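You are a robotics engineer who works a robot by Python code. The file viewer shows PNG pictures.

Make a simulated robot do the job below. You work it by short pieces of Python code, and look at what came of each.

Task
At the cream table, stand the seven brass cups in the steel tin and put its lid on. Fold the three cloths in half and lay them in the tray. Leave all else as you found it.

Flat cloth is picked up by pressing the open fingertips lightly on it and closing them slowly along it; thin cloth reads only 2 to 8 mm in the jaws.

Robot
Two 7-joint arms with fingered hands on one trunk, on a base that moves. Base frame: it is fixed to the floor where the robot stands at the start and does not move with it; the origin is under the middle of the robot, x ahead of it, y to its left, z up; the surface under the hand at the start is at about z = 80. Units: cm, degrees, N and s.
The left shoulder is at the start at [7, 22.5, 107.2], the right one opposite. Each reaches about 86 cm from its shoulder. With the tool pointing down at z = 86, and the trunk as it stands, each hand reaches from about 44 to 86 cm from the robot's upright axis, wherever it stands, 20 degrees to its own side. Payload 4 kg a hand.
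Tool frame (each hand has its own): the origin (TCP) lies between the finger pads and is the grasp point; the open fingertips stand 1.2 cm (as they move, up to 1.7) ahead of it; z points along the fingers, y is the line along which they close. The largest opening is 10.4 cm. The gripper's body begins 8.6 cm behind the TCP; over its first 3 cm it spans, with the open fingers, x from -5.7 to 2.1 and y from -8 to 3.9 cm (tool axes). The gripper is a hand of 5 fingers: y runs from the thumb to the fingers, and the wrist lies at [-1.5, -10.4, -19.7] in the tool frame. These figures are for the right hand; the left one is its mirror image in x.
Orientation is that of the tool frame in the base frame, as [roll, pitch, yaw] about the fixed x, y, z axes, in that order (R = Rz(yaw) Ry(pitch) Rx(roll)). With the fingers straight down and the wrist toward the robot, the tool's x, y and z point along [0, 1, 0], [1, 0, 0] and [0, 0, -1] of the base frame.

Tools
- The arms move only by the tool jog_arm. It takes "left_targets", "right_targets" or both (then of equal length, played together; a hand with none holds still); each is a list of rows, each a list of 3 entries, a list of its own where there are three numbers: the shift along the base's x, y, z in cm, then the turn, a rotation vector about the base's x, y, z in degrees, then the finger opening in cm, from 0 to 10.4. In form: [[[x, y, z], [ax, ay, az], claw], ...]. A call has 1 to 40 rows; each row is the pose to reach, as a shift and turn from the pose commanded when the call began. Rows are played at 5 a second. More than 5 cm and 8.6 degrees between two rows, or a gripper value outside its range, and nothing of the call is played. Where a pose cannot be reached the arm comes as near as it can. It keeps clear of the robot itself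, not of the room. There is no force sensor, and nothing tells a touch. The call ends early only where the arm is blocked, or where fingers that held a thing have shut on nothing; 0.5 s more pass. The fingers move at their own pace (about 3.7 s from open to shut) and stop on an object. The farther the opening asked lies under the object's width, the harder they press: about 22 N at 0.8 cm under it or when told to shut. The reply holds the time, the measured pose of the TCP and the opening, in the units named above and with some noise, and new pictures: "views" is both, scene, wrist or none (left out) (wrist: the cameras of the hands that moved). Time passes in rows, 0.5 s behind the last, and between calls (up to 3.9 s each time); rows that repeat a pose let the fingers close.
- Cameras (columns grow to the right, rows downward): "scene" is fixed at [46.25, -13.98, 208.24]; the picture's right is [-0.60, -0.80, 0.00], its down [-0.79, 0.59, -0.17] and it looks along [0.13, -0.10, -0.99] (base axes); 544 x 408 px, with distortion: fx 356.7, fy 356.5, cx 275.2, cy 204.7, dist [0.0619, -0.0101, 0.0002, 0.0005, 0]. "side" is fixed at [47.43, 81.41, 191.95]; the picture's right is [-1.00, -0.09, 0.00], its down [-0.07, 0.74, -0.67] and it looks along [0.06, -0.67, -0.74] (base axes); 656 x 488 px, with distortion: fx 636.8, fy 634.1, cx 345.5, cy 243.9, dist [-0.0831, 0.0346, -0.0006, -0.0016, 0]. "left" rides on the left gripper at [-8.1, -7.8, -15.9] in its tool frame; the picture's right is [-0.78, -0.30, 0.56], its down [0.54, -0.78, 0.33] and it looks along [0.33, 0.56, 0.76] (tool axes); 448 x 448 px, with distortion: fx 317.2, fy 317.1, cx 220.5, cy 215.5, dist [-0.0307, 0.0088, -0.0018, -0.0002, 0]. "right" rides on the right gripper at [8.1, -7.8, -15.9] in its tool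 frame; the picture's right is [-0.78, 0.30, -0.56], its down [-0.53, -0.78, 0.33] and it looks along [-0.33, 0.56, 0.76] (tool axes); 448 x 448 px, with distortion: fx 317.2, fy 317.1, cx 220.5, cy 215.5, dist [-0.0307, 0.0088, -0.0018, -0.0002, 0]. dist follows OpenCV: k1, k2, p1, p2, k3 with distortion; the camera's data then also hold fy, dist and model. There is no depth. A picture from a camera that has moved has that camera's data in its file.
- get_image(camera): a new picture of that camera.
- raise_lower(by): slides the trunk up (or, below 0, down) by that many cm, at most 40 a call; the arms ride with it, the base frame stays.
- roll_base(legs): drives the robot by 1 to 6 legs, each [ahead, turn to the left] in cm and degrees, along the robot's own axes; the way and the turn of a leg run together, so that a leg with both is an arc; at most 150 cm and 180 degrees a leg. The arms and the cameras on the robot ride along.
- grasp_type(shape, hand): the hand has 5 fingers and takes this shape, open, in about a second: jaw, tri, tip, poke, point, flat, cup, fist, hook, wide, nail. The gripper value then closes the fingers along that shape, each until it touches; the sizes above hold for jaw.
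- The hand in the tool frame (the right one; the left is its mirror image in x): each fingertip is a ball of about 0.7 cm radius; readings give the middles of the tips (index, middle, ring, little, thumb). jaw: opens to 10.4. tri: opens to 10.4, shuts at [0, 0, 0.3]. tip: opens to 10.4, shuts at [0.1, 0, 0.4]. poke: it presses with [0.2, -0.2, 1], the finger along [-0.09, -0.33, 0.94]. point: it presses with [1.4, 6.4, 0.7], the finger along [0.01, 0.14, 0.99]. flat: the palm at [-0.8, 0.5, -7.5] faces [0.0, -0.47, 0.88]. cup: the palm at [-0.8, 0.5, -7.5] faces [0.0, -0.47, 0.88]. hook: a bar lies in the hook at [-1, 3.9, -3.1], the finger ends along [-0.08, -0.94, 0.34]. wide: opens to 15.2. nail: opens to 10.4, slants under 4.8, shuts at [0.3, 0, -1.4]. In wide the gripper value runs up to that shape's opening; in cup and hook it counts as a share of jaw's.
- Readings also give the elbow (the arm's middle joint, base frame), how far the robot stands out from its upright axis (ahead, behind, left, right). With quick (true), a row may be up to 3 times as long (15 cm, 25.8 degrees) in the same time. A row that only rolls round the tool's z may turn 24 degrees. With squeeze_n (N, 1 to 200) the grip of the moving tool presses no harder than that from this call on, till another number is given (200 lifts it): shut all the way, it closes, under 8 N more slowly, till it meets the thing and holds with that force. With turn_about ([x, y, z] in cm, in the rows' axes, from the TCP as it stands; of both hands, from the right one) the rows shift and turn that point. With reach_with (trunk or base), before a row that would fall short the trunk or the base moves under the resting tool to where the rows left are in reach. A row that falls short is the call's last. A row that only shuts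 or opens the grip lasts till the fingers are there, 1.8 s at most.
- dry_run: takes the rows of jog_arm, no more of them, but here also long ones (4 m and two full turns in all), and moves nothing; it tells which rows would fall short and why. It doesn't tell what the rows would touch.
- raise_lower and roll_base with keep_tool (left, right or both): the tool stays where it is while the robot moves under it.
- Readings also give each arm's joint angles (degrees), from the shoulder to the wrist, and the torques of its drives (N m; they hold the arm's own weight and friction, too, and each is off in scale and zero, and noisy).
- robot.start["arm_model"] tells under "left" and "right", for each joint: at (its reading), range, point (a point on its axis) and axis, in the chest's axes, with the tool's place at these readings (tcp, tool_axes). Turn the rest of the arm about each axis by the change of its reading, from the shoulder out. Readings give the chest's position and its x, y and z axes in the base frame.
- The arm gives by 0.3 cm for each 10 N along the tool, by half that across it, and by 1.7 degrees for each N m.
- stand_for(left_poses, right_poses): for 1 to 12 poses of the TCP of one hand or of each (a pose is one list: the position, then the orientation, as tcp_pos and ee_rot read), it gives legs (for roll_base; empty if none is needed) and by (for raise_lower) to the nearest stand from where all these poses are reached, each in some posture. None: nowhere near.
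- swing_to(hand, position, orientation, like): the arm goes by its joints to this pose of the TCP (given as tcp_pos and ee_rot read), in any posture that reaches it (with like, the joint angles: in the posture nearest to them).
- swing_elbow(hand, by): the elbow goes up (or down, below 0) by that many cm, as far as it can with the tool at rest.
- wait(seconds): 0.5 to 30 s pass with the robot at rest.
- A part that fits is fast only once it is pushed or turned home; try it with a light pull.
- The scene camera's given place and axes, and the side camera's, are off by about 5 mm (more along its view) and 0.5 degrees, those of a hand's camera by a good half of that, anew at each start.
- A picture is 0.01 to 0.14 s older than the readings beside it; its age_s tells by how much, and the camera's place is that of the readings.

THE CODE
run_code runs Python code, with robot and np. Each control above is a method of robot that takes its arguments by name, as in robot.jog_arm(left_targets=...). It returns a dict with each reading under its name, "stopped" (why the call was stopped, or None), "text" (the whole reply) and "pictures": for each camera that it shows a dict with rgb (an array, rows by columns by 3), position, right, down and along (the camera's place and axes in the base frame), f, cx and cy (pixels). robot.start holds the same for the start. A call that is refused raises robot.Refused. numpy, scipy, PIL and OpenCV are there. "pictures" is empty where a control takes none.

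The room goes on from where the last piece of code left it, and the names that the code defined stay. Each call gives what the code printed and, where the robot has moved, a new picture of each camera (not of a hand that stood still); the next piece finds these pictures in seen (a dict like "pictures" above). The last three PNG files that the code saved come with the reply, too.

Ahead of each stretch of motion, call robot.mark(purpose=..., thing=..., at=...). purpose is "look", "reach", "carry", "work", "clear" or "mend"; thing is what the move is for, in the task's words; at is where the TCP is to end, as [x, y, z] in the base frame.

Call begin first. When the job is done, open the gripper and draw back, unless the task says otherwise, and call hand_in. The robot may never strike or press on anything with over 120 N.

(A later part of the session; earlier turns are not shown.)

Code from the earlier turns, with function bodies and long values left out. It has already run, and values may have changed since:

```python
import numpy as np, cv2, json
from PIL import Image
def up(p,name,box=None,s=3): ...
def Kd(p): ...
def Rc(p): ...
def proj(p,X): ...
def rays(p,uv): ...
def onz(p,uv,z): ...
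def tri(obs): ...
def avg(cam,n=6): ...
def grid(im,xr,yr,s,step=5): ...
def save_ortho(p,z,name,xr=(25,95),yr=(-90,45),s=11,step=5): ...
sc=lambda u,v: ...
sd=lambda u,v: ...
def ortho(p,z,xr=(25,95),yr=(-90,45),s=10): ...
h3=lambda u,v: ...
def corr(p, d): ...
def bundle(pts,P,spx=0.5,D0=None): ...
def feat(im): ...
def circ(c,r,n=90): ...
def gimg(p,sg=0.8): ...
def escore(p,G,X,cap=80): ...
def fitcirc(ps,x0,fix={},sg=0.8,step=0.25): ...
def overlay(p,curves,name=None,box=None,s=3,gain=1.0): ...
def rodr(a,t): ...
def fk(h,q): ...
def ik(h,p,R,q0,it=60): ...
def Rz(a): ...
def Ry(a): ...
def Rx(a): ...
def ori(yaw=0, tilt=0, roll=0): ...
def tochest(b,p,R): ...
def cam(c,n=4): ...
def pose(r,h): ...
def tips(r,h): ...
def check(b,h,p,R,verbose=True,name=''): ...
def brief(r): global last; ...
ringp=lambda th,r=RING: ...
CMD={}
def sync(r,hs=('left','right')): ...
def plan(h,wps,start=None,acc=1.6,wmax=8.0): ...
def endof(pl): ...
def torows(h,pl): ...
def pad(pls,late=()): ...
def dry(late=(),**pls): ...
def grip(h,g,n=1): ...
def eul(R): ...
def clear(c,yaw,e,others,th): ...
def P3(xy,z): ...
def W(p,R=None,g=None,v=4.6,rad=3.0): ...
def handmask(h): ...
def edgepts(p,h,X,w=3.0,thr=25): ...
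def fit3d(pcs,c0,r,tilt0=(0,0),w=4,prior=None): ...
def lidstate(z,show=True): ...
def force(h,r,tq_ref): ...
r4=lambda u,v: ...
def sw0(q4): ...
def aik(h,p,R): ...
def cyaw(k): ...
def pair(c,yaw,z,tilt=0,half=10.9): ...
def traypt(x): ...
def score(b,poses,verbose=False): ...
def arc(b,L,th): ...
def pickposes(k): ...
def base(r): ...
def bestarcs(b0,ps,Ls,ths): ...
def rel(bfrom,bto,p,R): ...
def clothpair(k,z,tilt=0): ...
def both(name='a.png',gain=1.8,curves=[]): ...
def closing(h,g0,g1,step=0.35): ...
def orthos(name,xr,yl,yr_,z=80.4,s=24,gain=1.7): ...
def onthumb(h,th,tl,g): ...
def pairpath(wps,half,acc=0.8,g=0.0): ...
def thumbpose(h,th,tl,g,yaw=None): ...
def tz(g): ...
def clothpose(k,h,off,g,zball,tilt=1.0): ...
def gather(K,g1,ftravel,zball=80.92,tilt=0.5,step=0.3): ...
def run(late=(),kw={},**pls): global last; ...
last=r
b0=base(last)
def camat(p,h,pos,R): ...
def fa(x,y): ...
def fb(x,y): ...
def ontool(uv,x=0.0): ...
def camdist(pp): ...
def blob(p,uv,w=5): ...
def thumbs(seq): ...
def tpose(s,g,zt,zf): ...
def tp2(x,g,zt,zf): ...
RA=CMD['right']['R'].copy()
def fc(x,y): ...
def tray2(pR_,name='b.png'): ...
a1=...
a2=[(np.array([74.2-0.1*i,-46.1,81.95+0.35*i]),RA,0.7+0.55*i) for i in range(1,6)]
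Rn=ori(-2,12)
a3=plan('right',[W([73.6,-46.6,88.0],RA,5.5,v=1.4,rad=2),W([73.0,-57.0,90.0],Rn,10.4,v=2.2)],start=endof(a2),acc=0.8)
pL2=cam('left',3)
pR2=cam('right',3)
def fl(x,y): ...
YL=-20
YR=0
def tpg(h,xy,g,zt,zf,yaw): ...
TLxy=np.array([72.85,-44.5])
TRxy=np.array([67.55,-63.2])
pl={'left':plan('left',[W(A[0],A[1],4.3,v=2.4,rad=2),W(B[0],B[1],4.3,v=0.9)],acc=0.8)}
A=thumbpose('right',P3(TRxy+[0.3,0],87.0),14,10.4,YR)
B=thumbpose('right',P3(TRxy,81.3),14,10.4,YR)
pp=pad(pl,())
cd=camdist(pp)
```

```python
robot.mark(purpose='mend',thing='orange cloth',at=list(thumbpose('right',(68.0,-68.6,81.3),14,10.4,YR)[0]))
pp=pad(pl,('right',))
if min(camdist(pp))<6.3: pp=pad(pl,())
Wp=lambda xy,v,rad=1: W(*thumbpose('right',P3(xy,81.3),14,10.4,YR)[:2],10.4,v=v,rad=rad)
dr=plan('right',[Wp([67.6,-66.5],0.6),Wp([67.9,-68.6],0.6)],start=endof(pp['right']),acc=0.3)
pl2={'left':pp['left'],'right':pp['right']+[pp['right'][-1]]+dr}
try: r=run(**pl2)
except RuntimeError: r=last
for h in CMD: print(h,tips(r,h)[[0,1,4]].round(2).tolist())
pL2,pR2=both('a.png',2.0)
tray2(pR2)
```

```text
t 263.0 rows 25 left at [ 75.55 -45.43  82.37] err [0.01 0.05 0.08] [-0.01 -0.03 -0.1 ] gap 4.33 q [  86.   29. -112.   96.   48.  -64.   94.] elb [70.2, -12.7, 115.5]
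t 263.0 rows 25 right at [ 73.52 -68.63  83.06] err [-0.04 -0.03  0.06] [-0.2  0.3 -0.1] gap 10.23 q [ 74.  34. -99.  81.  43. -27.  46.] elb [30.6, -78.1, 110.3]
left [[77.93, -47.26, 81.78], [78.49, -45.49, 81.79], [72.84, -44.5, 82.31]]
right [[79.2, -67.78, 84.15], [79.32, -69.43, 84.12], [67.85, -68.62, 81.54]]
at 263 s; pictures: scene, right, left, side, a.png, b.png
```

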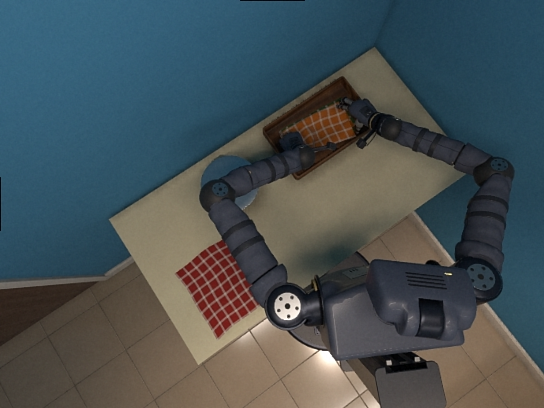

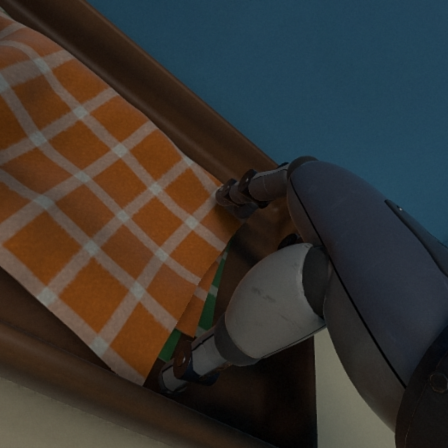

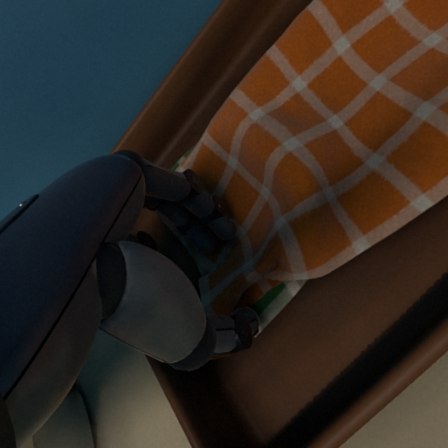

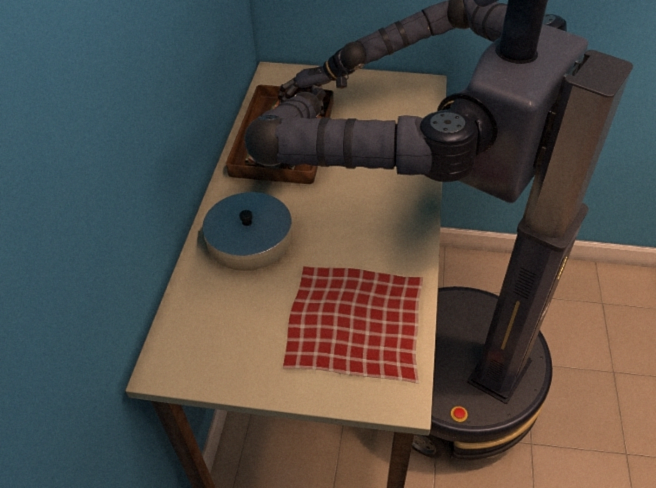

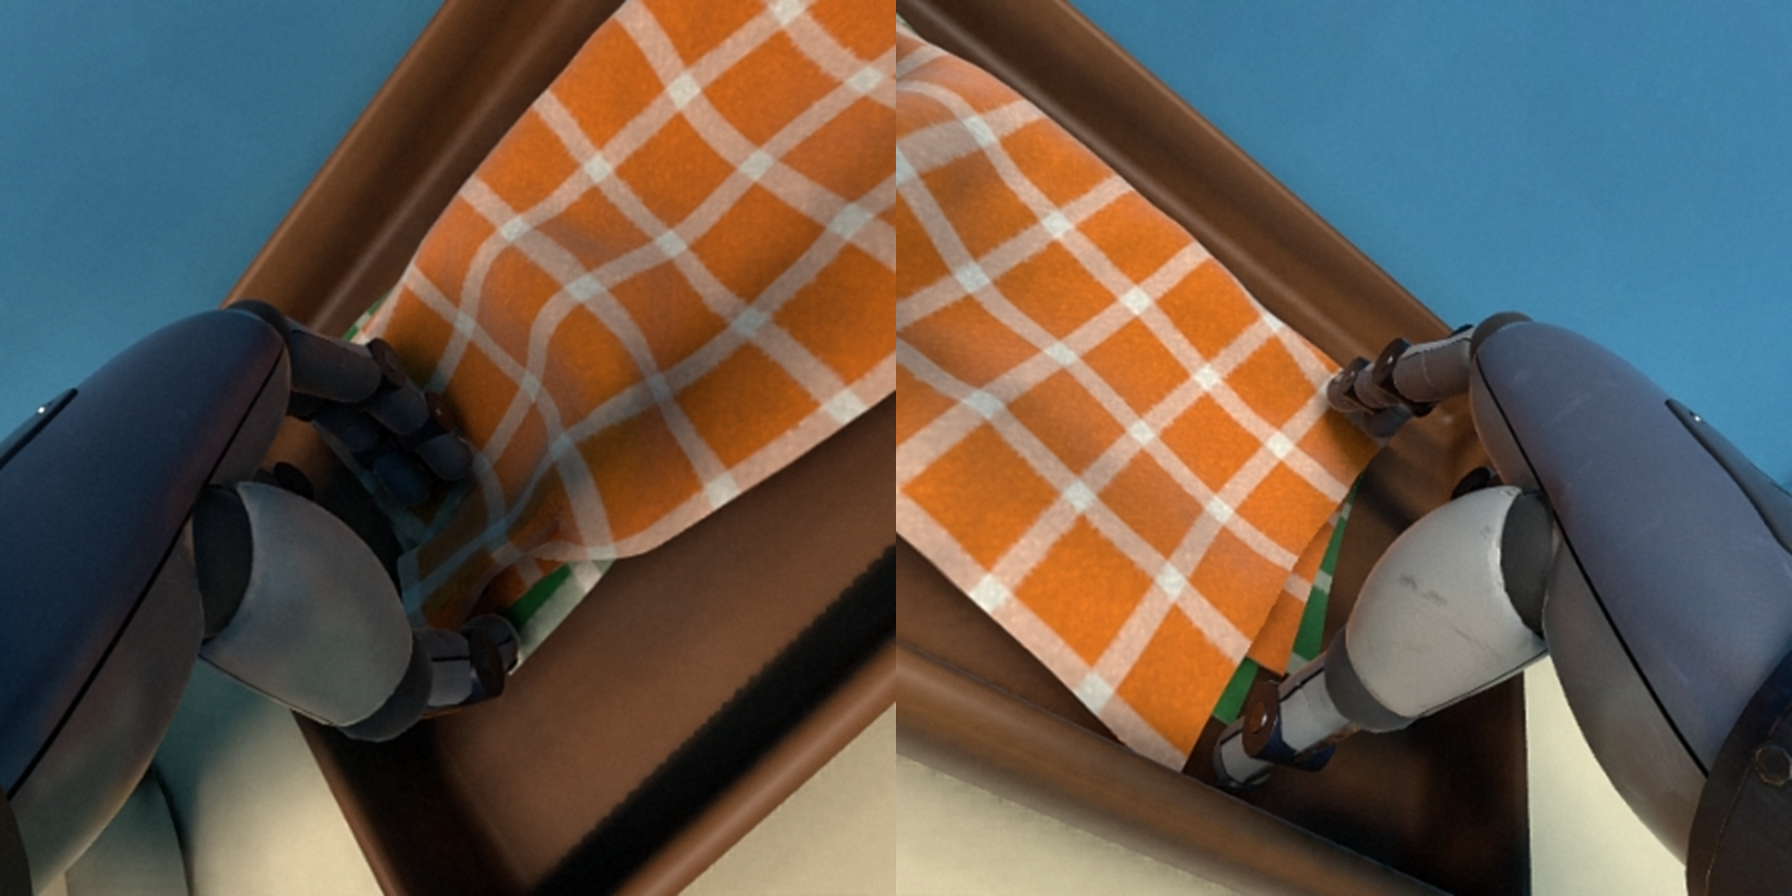

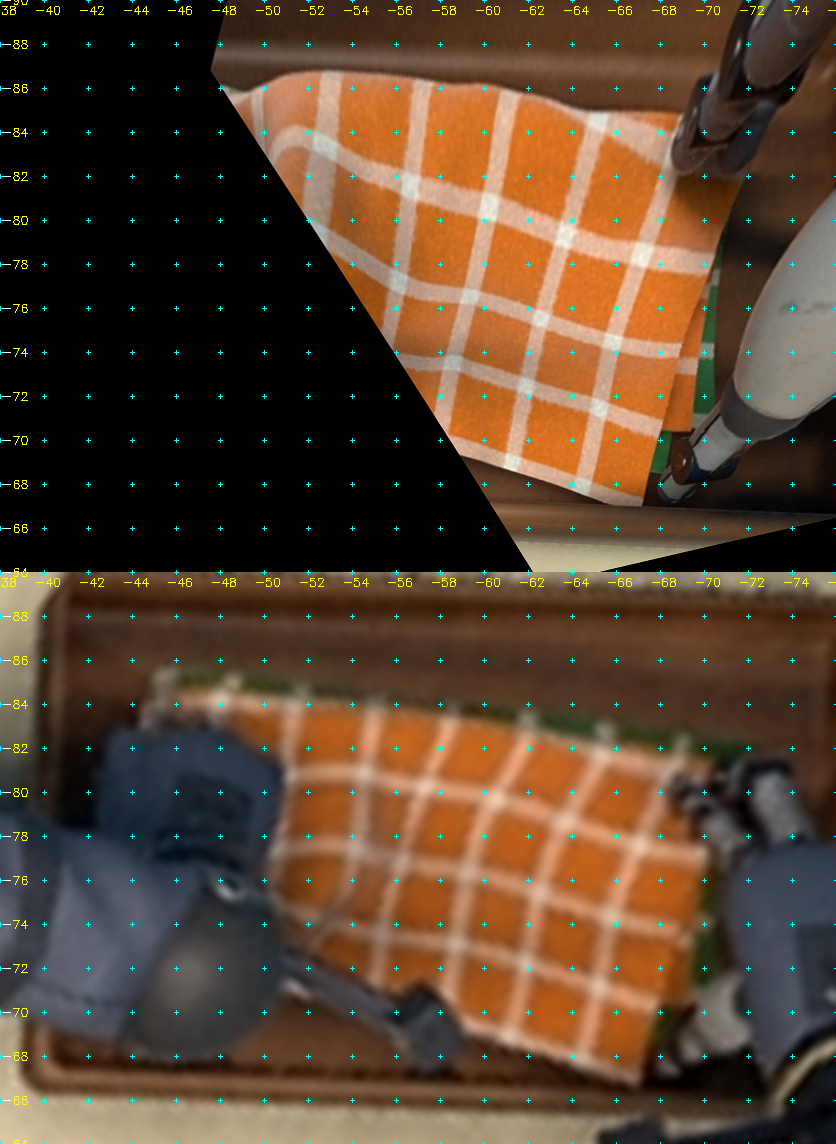

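```python
pr_,Rr_=pose(last,'right')
def ontool2(uv,x=0.0):
    rr=rays(pR2,np.array(uv,float))@Rr_; o=(np.array(pR2['position'])-pr_)@Rr_
    return (o+rr*((x-o[0])/rr[:,0])[:,None]).round(2)[:,1:].tolist()
print('closed axis',ontool2([(204,279),(212,290),(231,299),(280,288)]))
print('closed back',ontool2([(200,296),(210,308),(226,318),(236,333),(250,336),(290,330),(322,322)]))
print('gap3.9 axis',ontool2([(194,312),(202,326),(230,330)]))
print('gap3.9 back',ontool2([(184,327),(198,342),(218,350),(235,361),(252,362),(290,345)]))
print('right: green low',onz(pR2,np.array([(1216-896,714)])/2,80.75).round(2),'o low',onz(pR2,np.array([(1287-896,675)])/2,81.2).round(2))
print('near edge',onz(pR2,np.array([(1170-896,763),(1085-896,702),(980-896,602),(900-896,525)])/2,80.85).round(2).tolist(),'side',onz(pR2,np.array([(1186-896,770),(1215-896,712),(1248-896,652)])/2,80.85).round(2).tolist())
overlay(pL2,[],'a.png',(170,190,350,370),5,3.5)
```

```text
closed axis [[-0.07, 0.9], [-1.08, -0.59], [-1.96, -2.84], [-1.96, -6.34]]
closed back [[-1.28, 0.63], [-2.24, -1.03], [-2.97, -2.9], [-3.78, -4.06], [-3.96, -5.1], [-3.84, -7.36], [-3.65, -8.78]]
gap3.9 axis [[-2.29, 0.67], [-3.24, -0.81], [-3.61, -3.52]]
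gap3.9 back [[-3.16, 1.25], [-4.1, -0.95], [-4.52, -3.01], [-4.99, -4.52], [-5.01, -5.62], [-4.39, -7.49]]
right: green low [[ 68.76 -67.83  80.75]] o low [[ 70.43 -69.47  81.2 ]]
near edge [[67.18, -66.95, 80.85], [67.71, -64.42, 80.85], [68.82, -61.21, 80.85], [69.63, -58.84, 80.85]] side [[67.17, -67.42, 80.85], [68.76, -67.74, 80.85], [70.71, -68.23, 80.85]]
at 263 s; pictures: a.png
```

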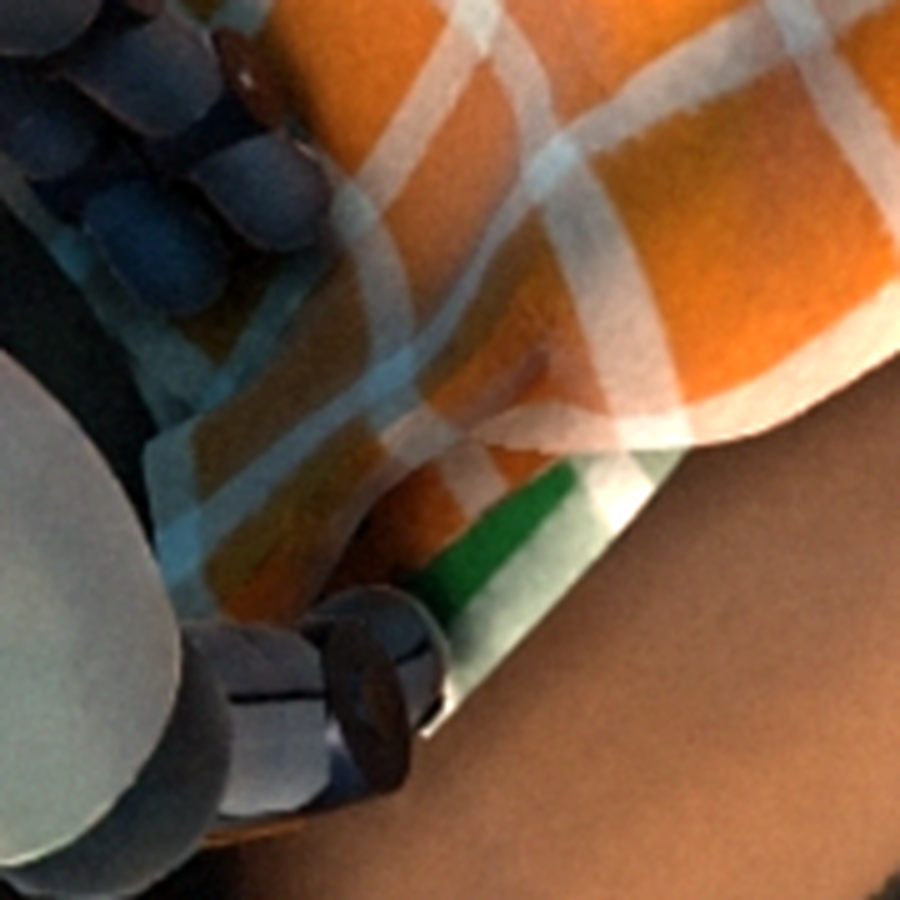

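```python
YP=82; up_=Rz(YP)[:2,0]; TS=np.array([67.95,-66.75])
def rp(s,g,zt,zf,roll=8):
    tl=np.degrees(np.arcsin((zf-zt+0.06)/(g+1.4))); R=ori(YP,tl,roll)
    return (P3(TS+up_*s,zt)-R@np.array([0,-(g/2+0.7),0.28]),R,float(g))
A=rp(0,3.4,88.0,88.4); B=rp(0,3.4,81.3,81.72)
pl=plan('right',[W(CMD['right']['p']+[0.3,0,5.5],ori(8,10),9.0,v=1.6,rad=1.5),W(A[0]+[0.6,0,0],A[1],3.4,v=3.5,rad=1.0),W(B[0],B[1],3.4,v=1.0)],acc=0.9)
print(len(pl),dry(right=pl)['text'][:300])
for nm,q in [('index',[0.87,2.4,0.3]),('middle',[-0.84,2.4,0.35]),('thumb',[0,-2.4,0.28]),('thumb sleeve',[1.3,-3.7,-3.6]),('index knuckle',[1.9,4.2,-3.0])]: print(nm,(B[0]+B[1]@q).round(2))
print(round(score(b0,[{'right':B[:2]},{'right':(B[0]+[14,-6,10],B[1])},{'right':(B[0]+[14,-6,10],ori(50,20))}],True)))
```

```text
dry: right hand would fall short: row 24 (row 24: the arm is stretched; short by 0.8 cm and 0.0 degrees; the last pose is in reach with the trunk moved by -5.0 cm; with reach_with the robot looks for a place from which the rows are in reach)
right fingertips at the last pose, as now bent (base frame): [[68.2, -58.5, 82.2], [69.9, -58.6, 81.9], [71.4, -66.0, 86.8], [72.5, -66.4, 87.4], [67.5, -70.2, 81.0]]
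24 right hand would fall short: row 24 (row 24: the arm is stretched; short by 0.8 cm and 0.0 degrees; the last pose is in reach with the trunk moved by -5.0 cm; with reach_with the robot looks for a place from which the rows are in reach)
right fingertips at the last pose, as now bent (base frame): [[
index [ 67.76 -61.91  81.88]
middle [ 69.43 -62.12  81.59]
thumb [ 67.95 -66.75  81.3 ]
thumb sleeve [ 66.97 -68.33  85.17]
index knuckle [ 67.4  -60.4   85.45]
    right -10 None 65
    right -23 None 78
    right -14 None 68
-23
at 263 s; pictures: scene, side
```

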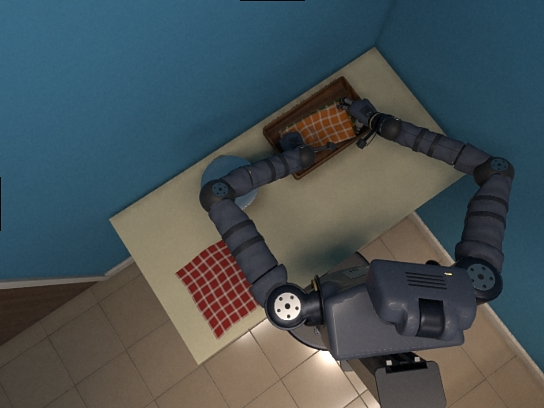

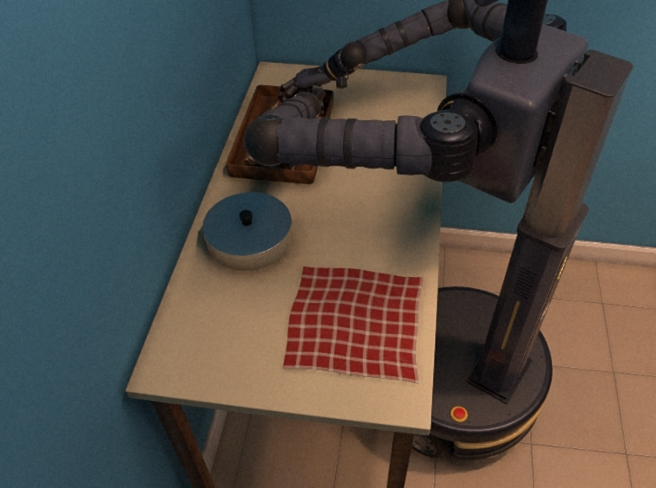

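```python
b0=base(last)
seqR=[rp(0,3.4,81.3,81.72)[:2],rp(3,0,81.8,81.9)[:2],(np.array([72,-66,88.]),ori(55,15)),(np.array([81,-69,92.]),ori(30,28)),(np.array([72,-67.5,84.]),ori(50,8))]
seqL=[(CMD['left']['p'],CMD['left']['R']),(np.array([78,-45.5,88.]),ori(-15,10)),(np.array([86,-46.5,91.]),ori(-10,28)),(np.array([78,-45.5,84.]),ori(-12,5))]
for L,th,dz in [(0,0,-6),(3,0,0),(4,0,0),(6,0,0),(3,4,0),(4,4,0),(2,6,0),(0,8,0),(3,0,-4),(4,3,-4)]:
    b1=arc(b0,L,th); b1=(b1[0],b1[1],b1[2],b1[3]+dz)
    print(L,th,dz,[round(score(b1,[{'right':q}])) for q in seqR],[round(score(b1,[{'left':q}])) for q in seqL])
```

```text
0 0 -6 [10, 11, 25, 22, 25] [42, 37, 34, 37]
3 0 0 [15, 17, 24, 25, 24] [41, 34, 35, 36]
4 0 0 [18, 19, 22, 23, 22] [39, 32, 35, 35]
6 0 0 [23, 24, 18, 20, 19] [35, 28, 34, 34]
3 4 0 [20, 21, 22, 23, 22] [43, 36, 35, 38]
4 4 0 [22, 23, 20, 21, 20] [42, 35, 35, 37]
2 6 0 [19, 20, 22, 24, 23] [43, 38, 36, 40]
0 8 0 [16, 17, 25, 26, 26] [40, 41, 39, 41]
3 0 -4 [19, 20, 22, 24, 23] [38, 31, 32, 36]
4 3 -4 [24, 25, 19, 20, 19] [39, 32, 31, 36]
at 263 s; pictures: none, as the robot has not moved
```

```python
keep={h:dict(CMD[h]) for h in CMD}
robot.mark(purpose='mend',thing='orange cloth',at=list(B[0]))
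r=robot.roll_base(legs=[[3,4]],keep_tool='both'); last=r; sync(r); brief(r); print(base(r), r['stopped'])
for h in CMD: CMD[h]['g']=keep[h]['g']
A=rp(0,3.4,88.0,88.4); B=rp(0,3.4,82.3,82.72)
pl=plan('right',[W(CMD['right']['p']+[0.3,0,5.5],ori(8,10),8.5,v=1.8,rad=1.5),W(A[0]+[0.6,0,0],A[1],3.6,v=4.4,rad=1.0),W(B[0],B[1],3.4,v=1.2)],acc=1.0)
t_=dry(right=pl)['text']; print(len(pl))
if 'every row is in reach' in t_:
    try: r=run(right=pl)
    except RuntimeError: r=last
    for h in CMD: print(h,tips(r,h)[[0,1,4]].round(2).tolist())
    pL2,pR2=both('a.png',2.0)
    tray2(pR2)
```

```text
t 264.9 stopped None chest [22.78, -28.3, 118.18] hd -25.3
  left [75.57, -45.41, 82.38] [-175.4, 0.0, 70.0] gap 4.33 q [85.2, 25.6, -111.3, 99.4, 46.2, -66.9, 95.5] elb [71.6, -12.6, 114.9]
  right [73.58, -68.59, 83.05] [165.8, -0.1, 90.0] gap 10.06 q [70.2, 44.4, -94.9, 92.7, 32.7, -30.8, 54.4] elb [31.4, -81.2, 109.6]
(22.78, -28.3, -25.340180436078754, 10.980000000000004) None
dry: every row is in reach
right fingertips at the last pose, as now bent (base frame): [[68.2, -58.6, 83.2], [69.9, -58.7, 82.9], [71.4, -66.1, 87.8], [72.5, -66.4, 88.3], [67.5, -70.3, 82.1]]
19
t 269.2 rows 19 right at [ 68.35 -64.4   82.81] err [ 0.03  0.02 -0.01] [-0.16  0.26 -0.08] gap 3.48 q [ 73.  25. -89.  49. 126. -80. -89.] elb [41.0, -75.1, 109.2]
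left [[77.87, -47.26, 81.77], [78.5, -45.61, 81.7], [72.89, -44.5, 82.37]]
right [[67.74, -61.92, 82.79], [69.46, -62.12, 82.59], [68.0, -66.86, 82.24]]
at 269 s; pictures: scene, right, side, a.png, b.png
```

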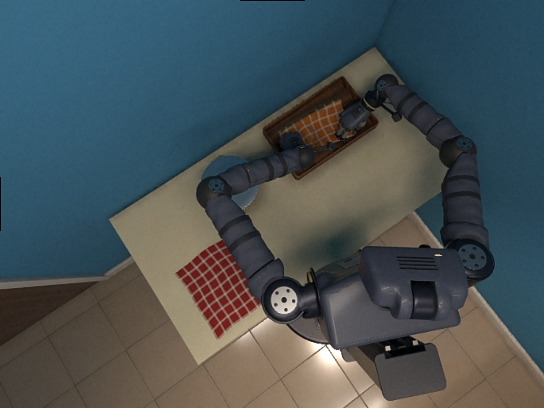

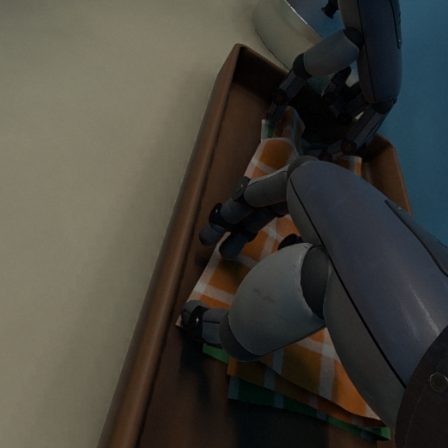

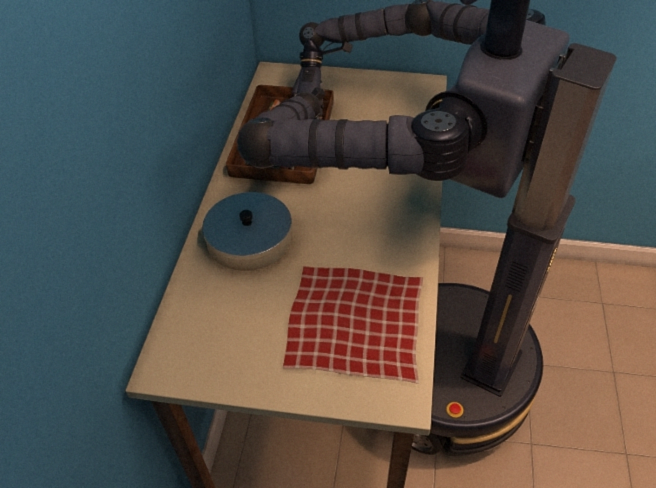

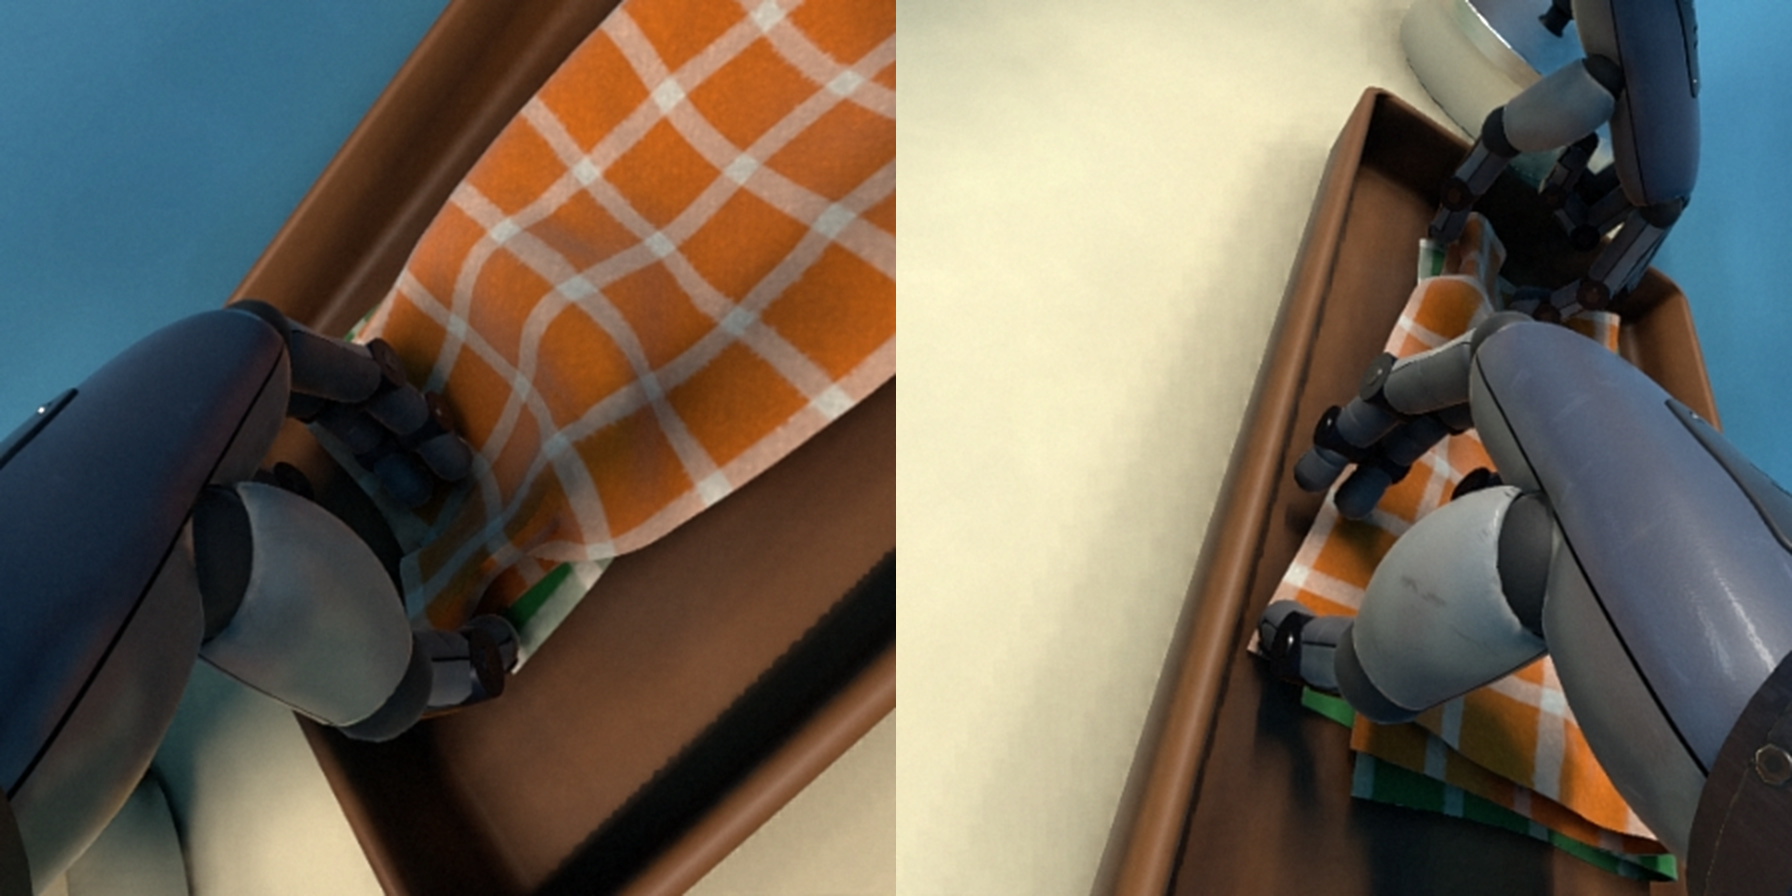

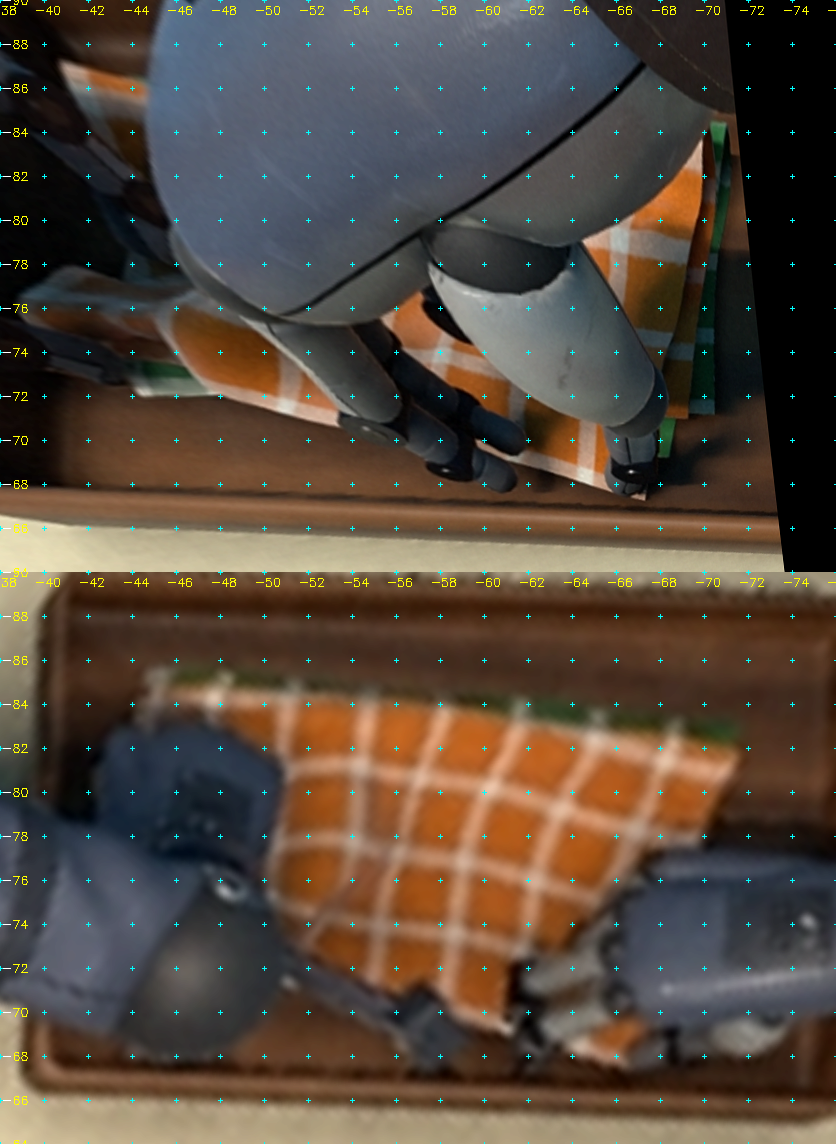

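```python
TS=np.array([68.35,-66.7])
plr=[rp(0,3.4,81.8,82.25),rp(0,3.4,81.4,81.85),rp(0,3.4,81.3,81.8)]
gs=list(np.arange(3.1,0,-0.3))+[0.0]
plr+=[rp((3.4-g)*0.92,g,np.interp(g,[0,1.0,3.4],[81.6,81.33,81.3]),np.interp(g,[0,1.0,3.4],[81.85,81.8,81.8])) for g in gs]
ul=Rz(YL)[:2,0]; pll=[]
for g in list(np.linspace(4.3,0,len(plr))):
    pll.append(tpg('left',TLxy+ul*(4.3-g)*0.38,g,np.interp(g,[0,3.5,4.3],[82.2,82.15,82.25]),np.interp(g,[0,3.5,4.3],[82.3,82.25,81.95]),YL))
try: r=run(left=pll,right=plr,kw=dict(squeeze_n=15))
except RuntimeError: r=last
for h in CMD: print(h,tips(r,h)[[0,1,4]].round(2).tolist())
pL2,pR2=both('a.png',2.0)
Image.fromarray(np.hstack([overlay(pL2,[],None,(150,190,330,370),5,3.5),overlay(pR2,[],None,(130,190,310,370),5,2.4)])).save('b.png')
```

```text
t 272.8 rows 15 left at [ 74.97 -45.32  82.57] err [-0.04 -0.03  0.01] [ 0.09  0.25 -0.1 ] gap 0.88 q [  83.   26. -113.  106.   30.  -73.  106.] elb [71.5, -12.3, 113.7]
t 272.8 rows 15 right at [ 68.94 -63.01  81.99] err [ 0.03 -0.02 -0.04] [ 0.07 -0.11  0.01] gap 0.43 q [ 70.  22. -88.  42. 132. -83. -96.] elb [41.7, -73.8, 107.8]
left [[75.76, -46.46, 82.42], [76.04, -44.84, 82.49], [74.44, -45.23, 82.49]]
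right [[68.18, -62.18, 81.87], [69.81, -62.6, 81.82], [68.75, -63.13, 81.94]]
at 273 s; pictures: scene, right, left, side, a.png, b.png
```

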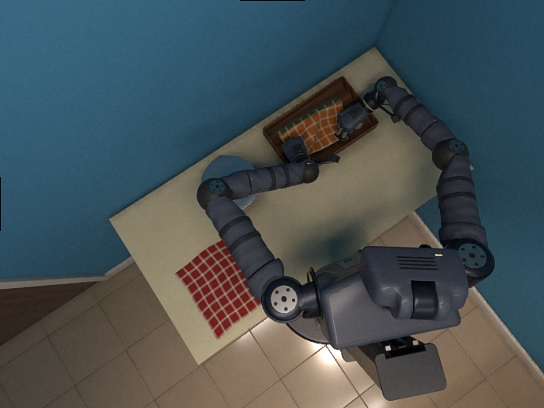

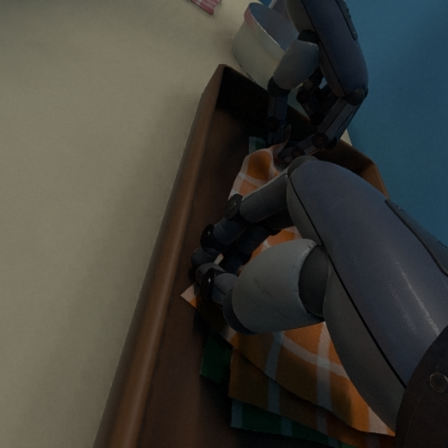

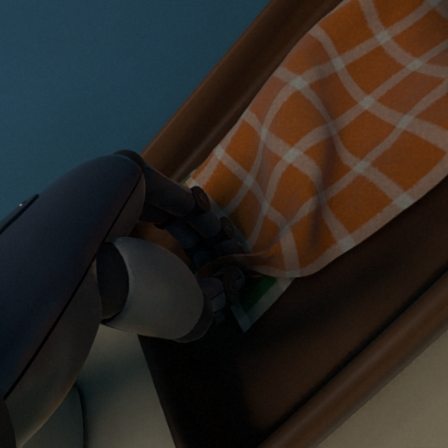

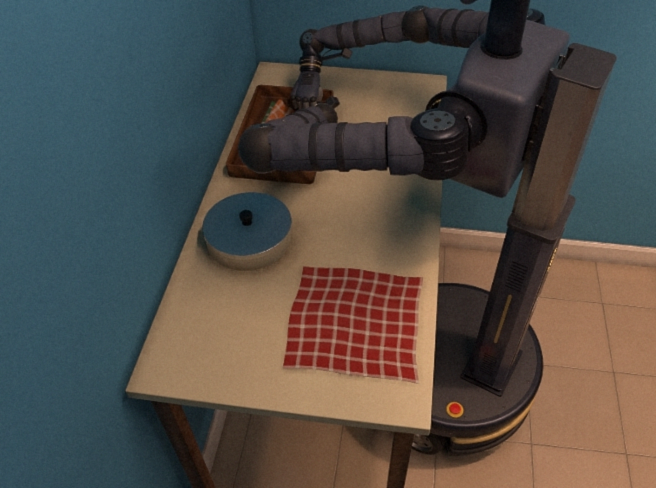

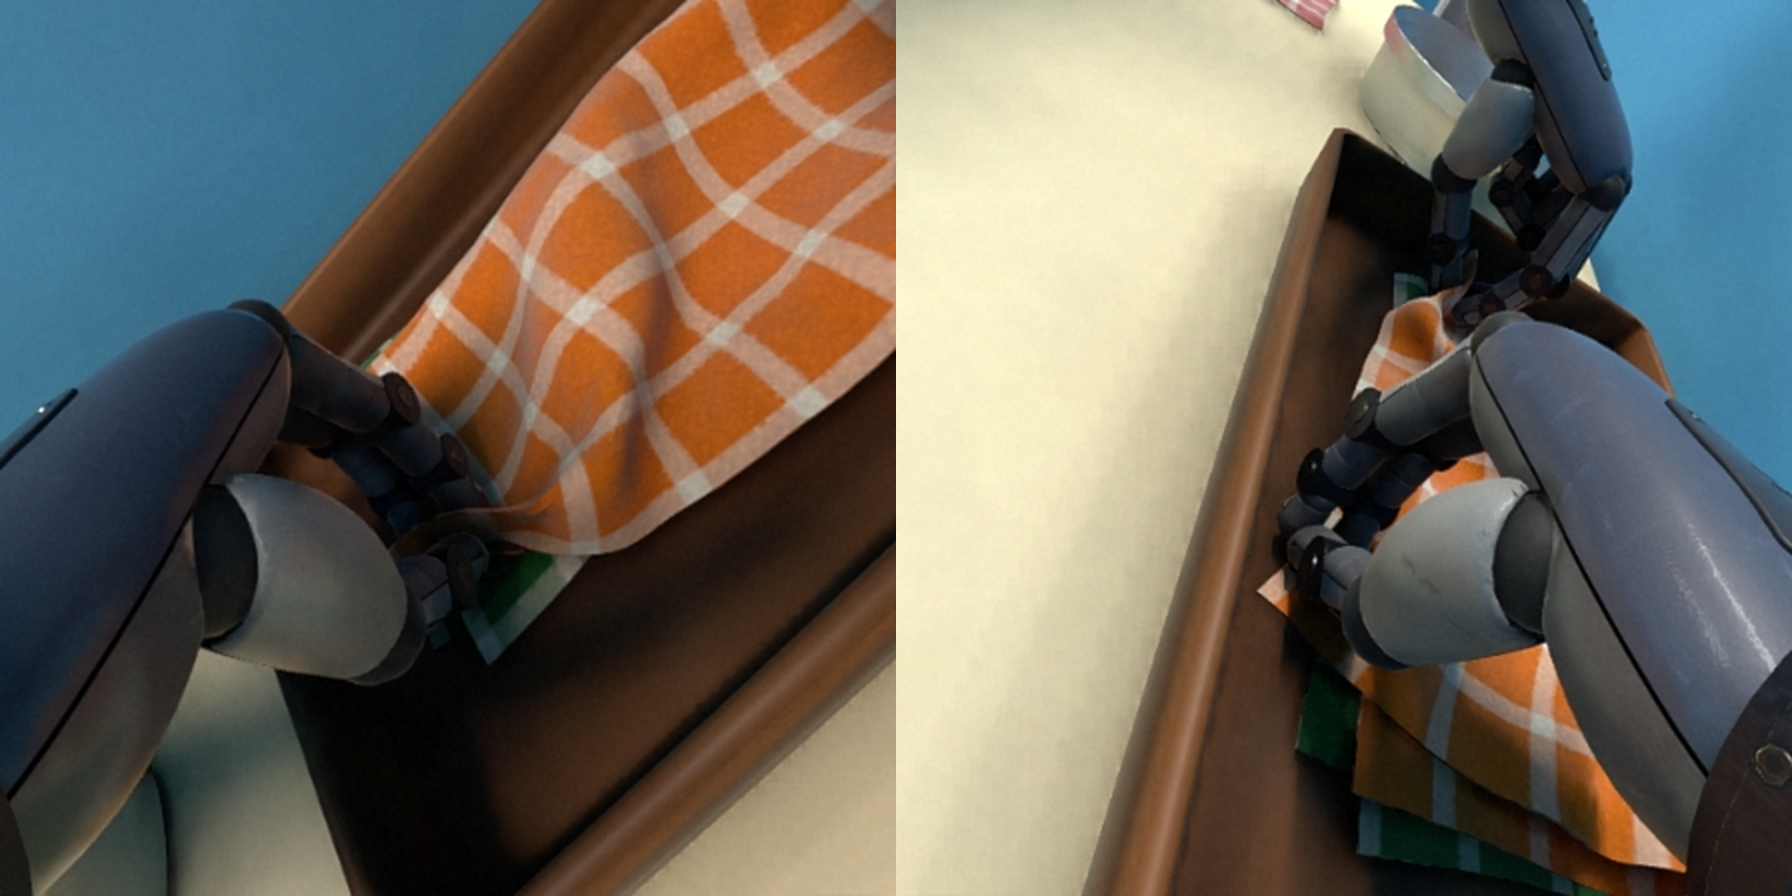

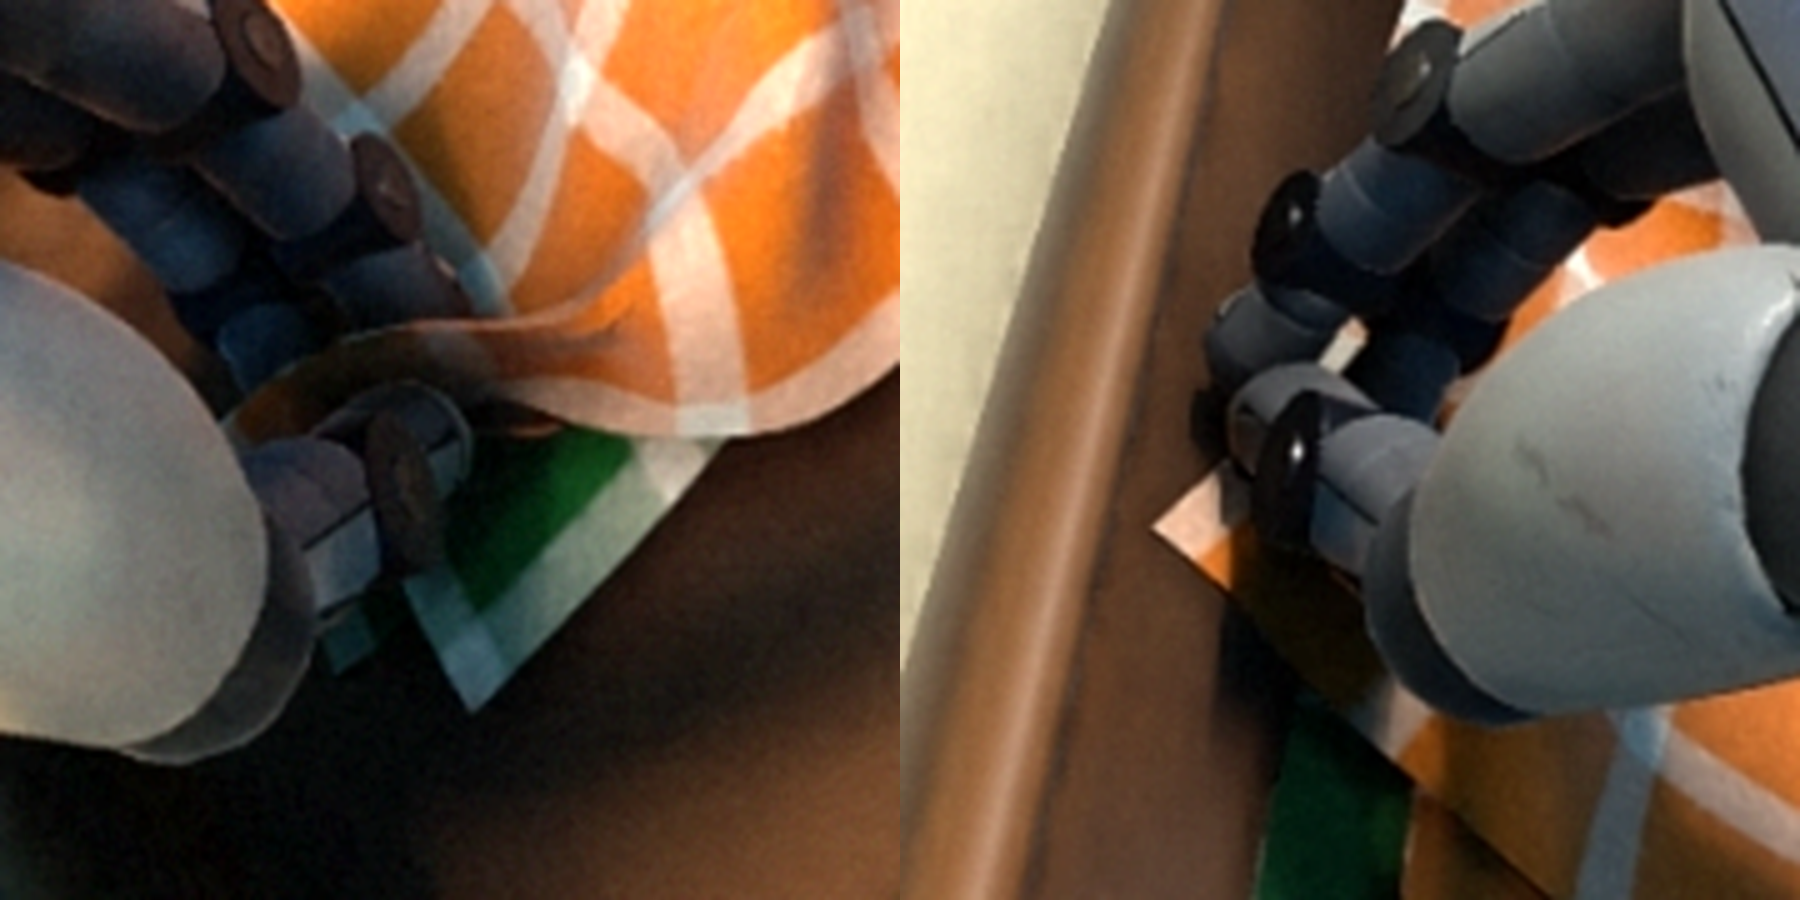

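```python
def fr(x,y): return (130+(x-900)/5,190+y/5)
print('corner',onz(pR2,np.array([fr(1152,527)]),80.85).round(2),'hem',onz(pR2,np.array([fr(1222,467),fr(1325,360),fr(1350,325)]),80.9).round(2).tolist(),'side',onz(pR2,np.array([fr(1240,615),fr(1300,680),fr(1400,775)]),81.0).round(2).tolist())
print('green low',onz(pR2,np.array([(1295-896,750),(1310-896,665)])/2,80.75).round(2).tolist(),'o low',onz(pR2,np.array([(1353-896,792),(1358-896,700)])/2,81.2).round(2).tolist(),'g top',onz(pR2,np.array([(1357-896,855)])/2,81.0).round(2).tolist())
tray2(pR2)
```

```text
corner [[ 67.59 -64.33  80.85]] hem [[68.35, -63.27, 80.9], [69.64, -61.16, 80.9], [69.97, -60.44, 80.9]] side [[68.78, -65.13, 81.0], [69.63, -65.68, 81.0], [71.03, -66.44, 81.0]]
green low [[69.39, -68.35, 80.75], [69.6, -65.99, 80.75]] o low [[70.95, -69.16, 81.2], [70.99, -66.79, 81.2]] g top [[71.26, -70.5, 81.0]]
at 273 s; pictures: b.png
```

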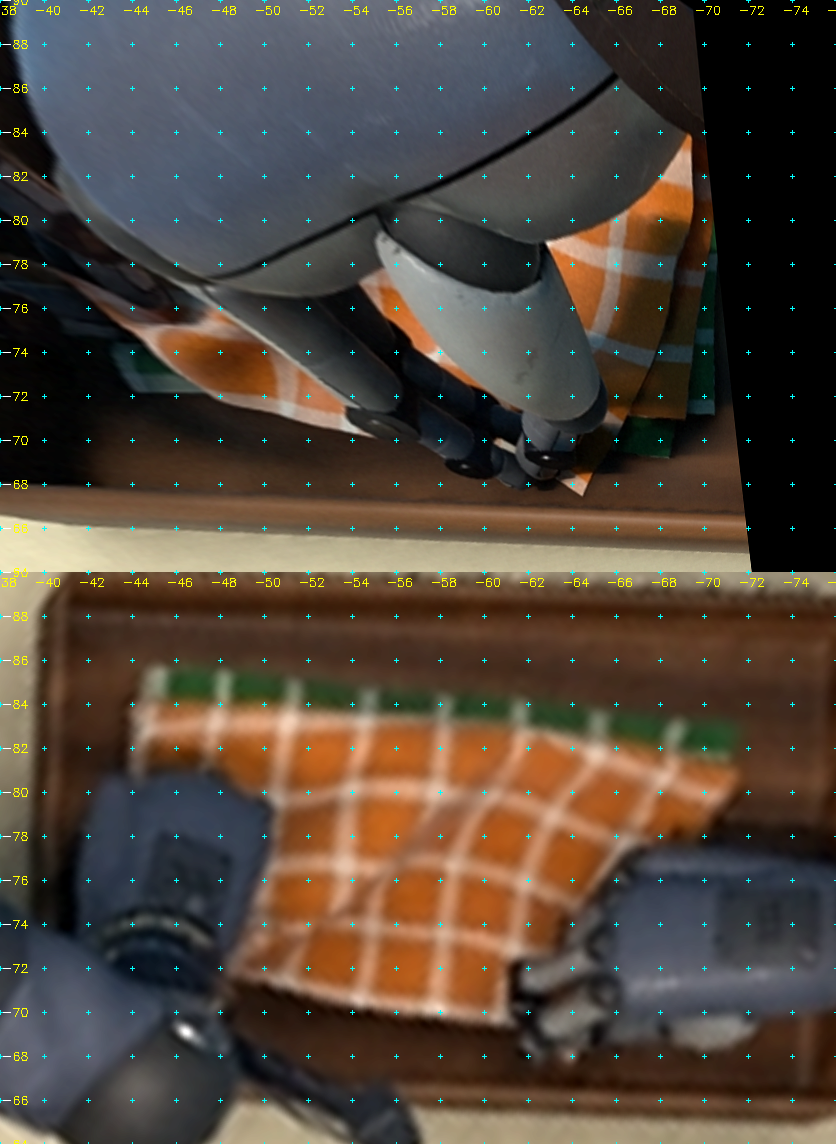

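```python
def rq(xy,g,zt,zf,yaw,roll=8):
    tl=np.degrees(np.arcsin((zf-zt+0.06)/(g+1.4))); R=ori(yaw,tl,roll)
    return (P3(xy,zt)-R@np.array([0,-(g/2+0.7),0.28]),R,float(g))
c0=np.array([68.72,-64.0]); c1=np.array([68.3,-66.9]); u75=Rz(75)[:2,0]
pl=[rq(c0+[0,0.3],1.3,81.75,82.25,81),rq(c0,1.8,81.45,82.15,80),rq(c0,2.2,81.28,82.15,79)]
n_=10
for i in range(1,n_+1):
    a_=i/n_; pl.append(rq(c0+(c1-c0)*min(1,a_*1.25),2.2+5.2*a_,81.27,82.15+0.35*np.sin(np.pi*a_*0.8),79-4*a_))
pl+=[rq(c1,7.4,81.27,81.9,75),rq(c1,7.4,81.27,81.58,75)]
pl+=[rq(c1+u75*0.3*i,7.4-0.3*i,81.29,81.58,75) for i in range(1,9)]
try: r=run(right=pl)
except RuntimeError: r=last
print(tips(r,'right')[[0,1,4]].round(2).tolist())
pL2,pR2=both('a.png',2.0)
overlay(pR2,[],'b.png',(120,170,340,390),4,2.4)
```

```text
t 277.9 rows 23 right at [ 69.79 -61.49  81.81] err [0.01 0.03 0.07] [-0.21 -0.14 -0.12] gap 3.54 q [ 73.  25. -91.  55. 124. -71. -79.] elb [41.0, -75.0, 109.1]
[[69.49, -59.08, 81.72], [71.23, -59.37, 81.61], [69.33, -62.97, 81.72]]
at 278 s; pictures: scene, right, left, side, a.png, b.png
```

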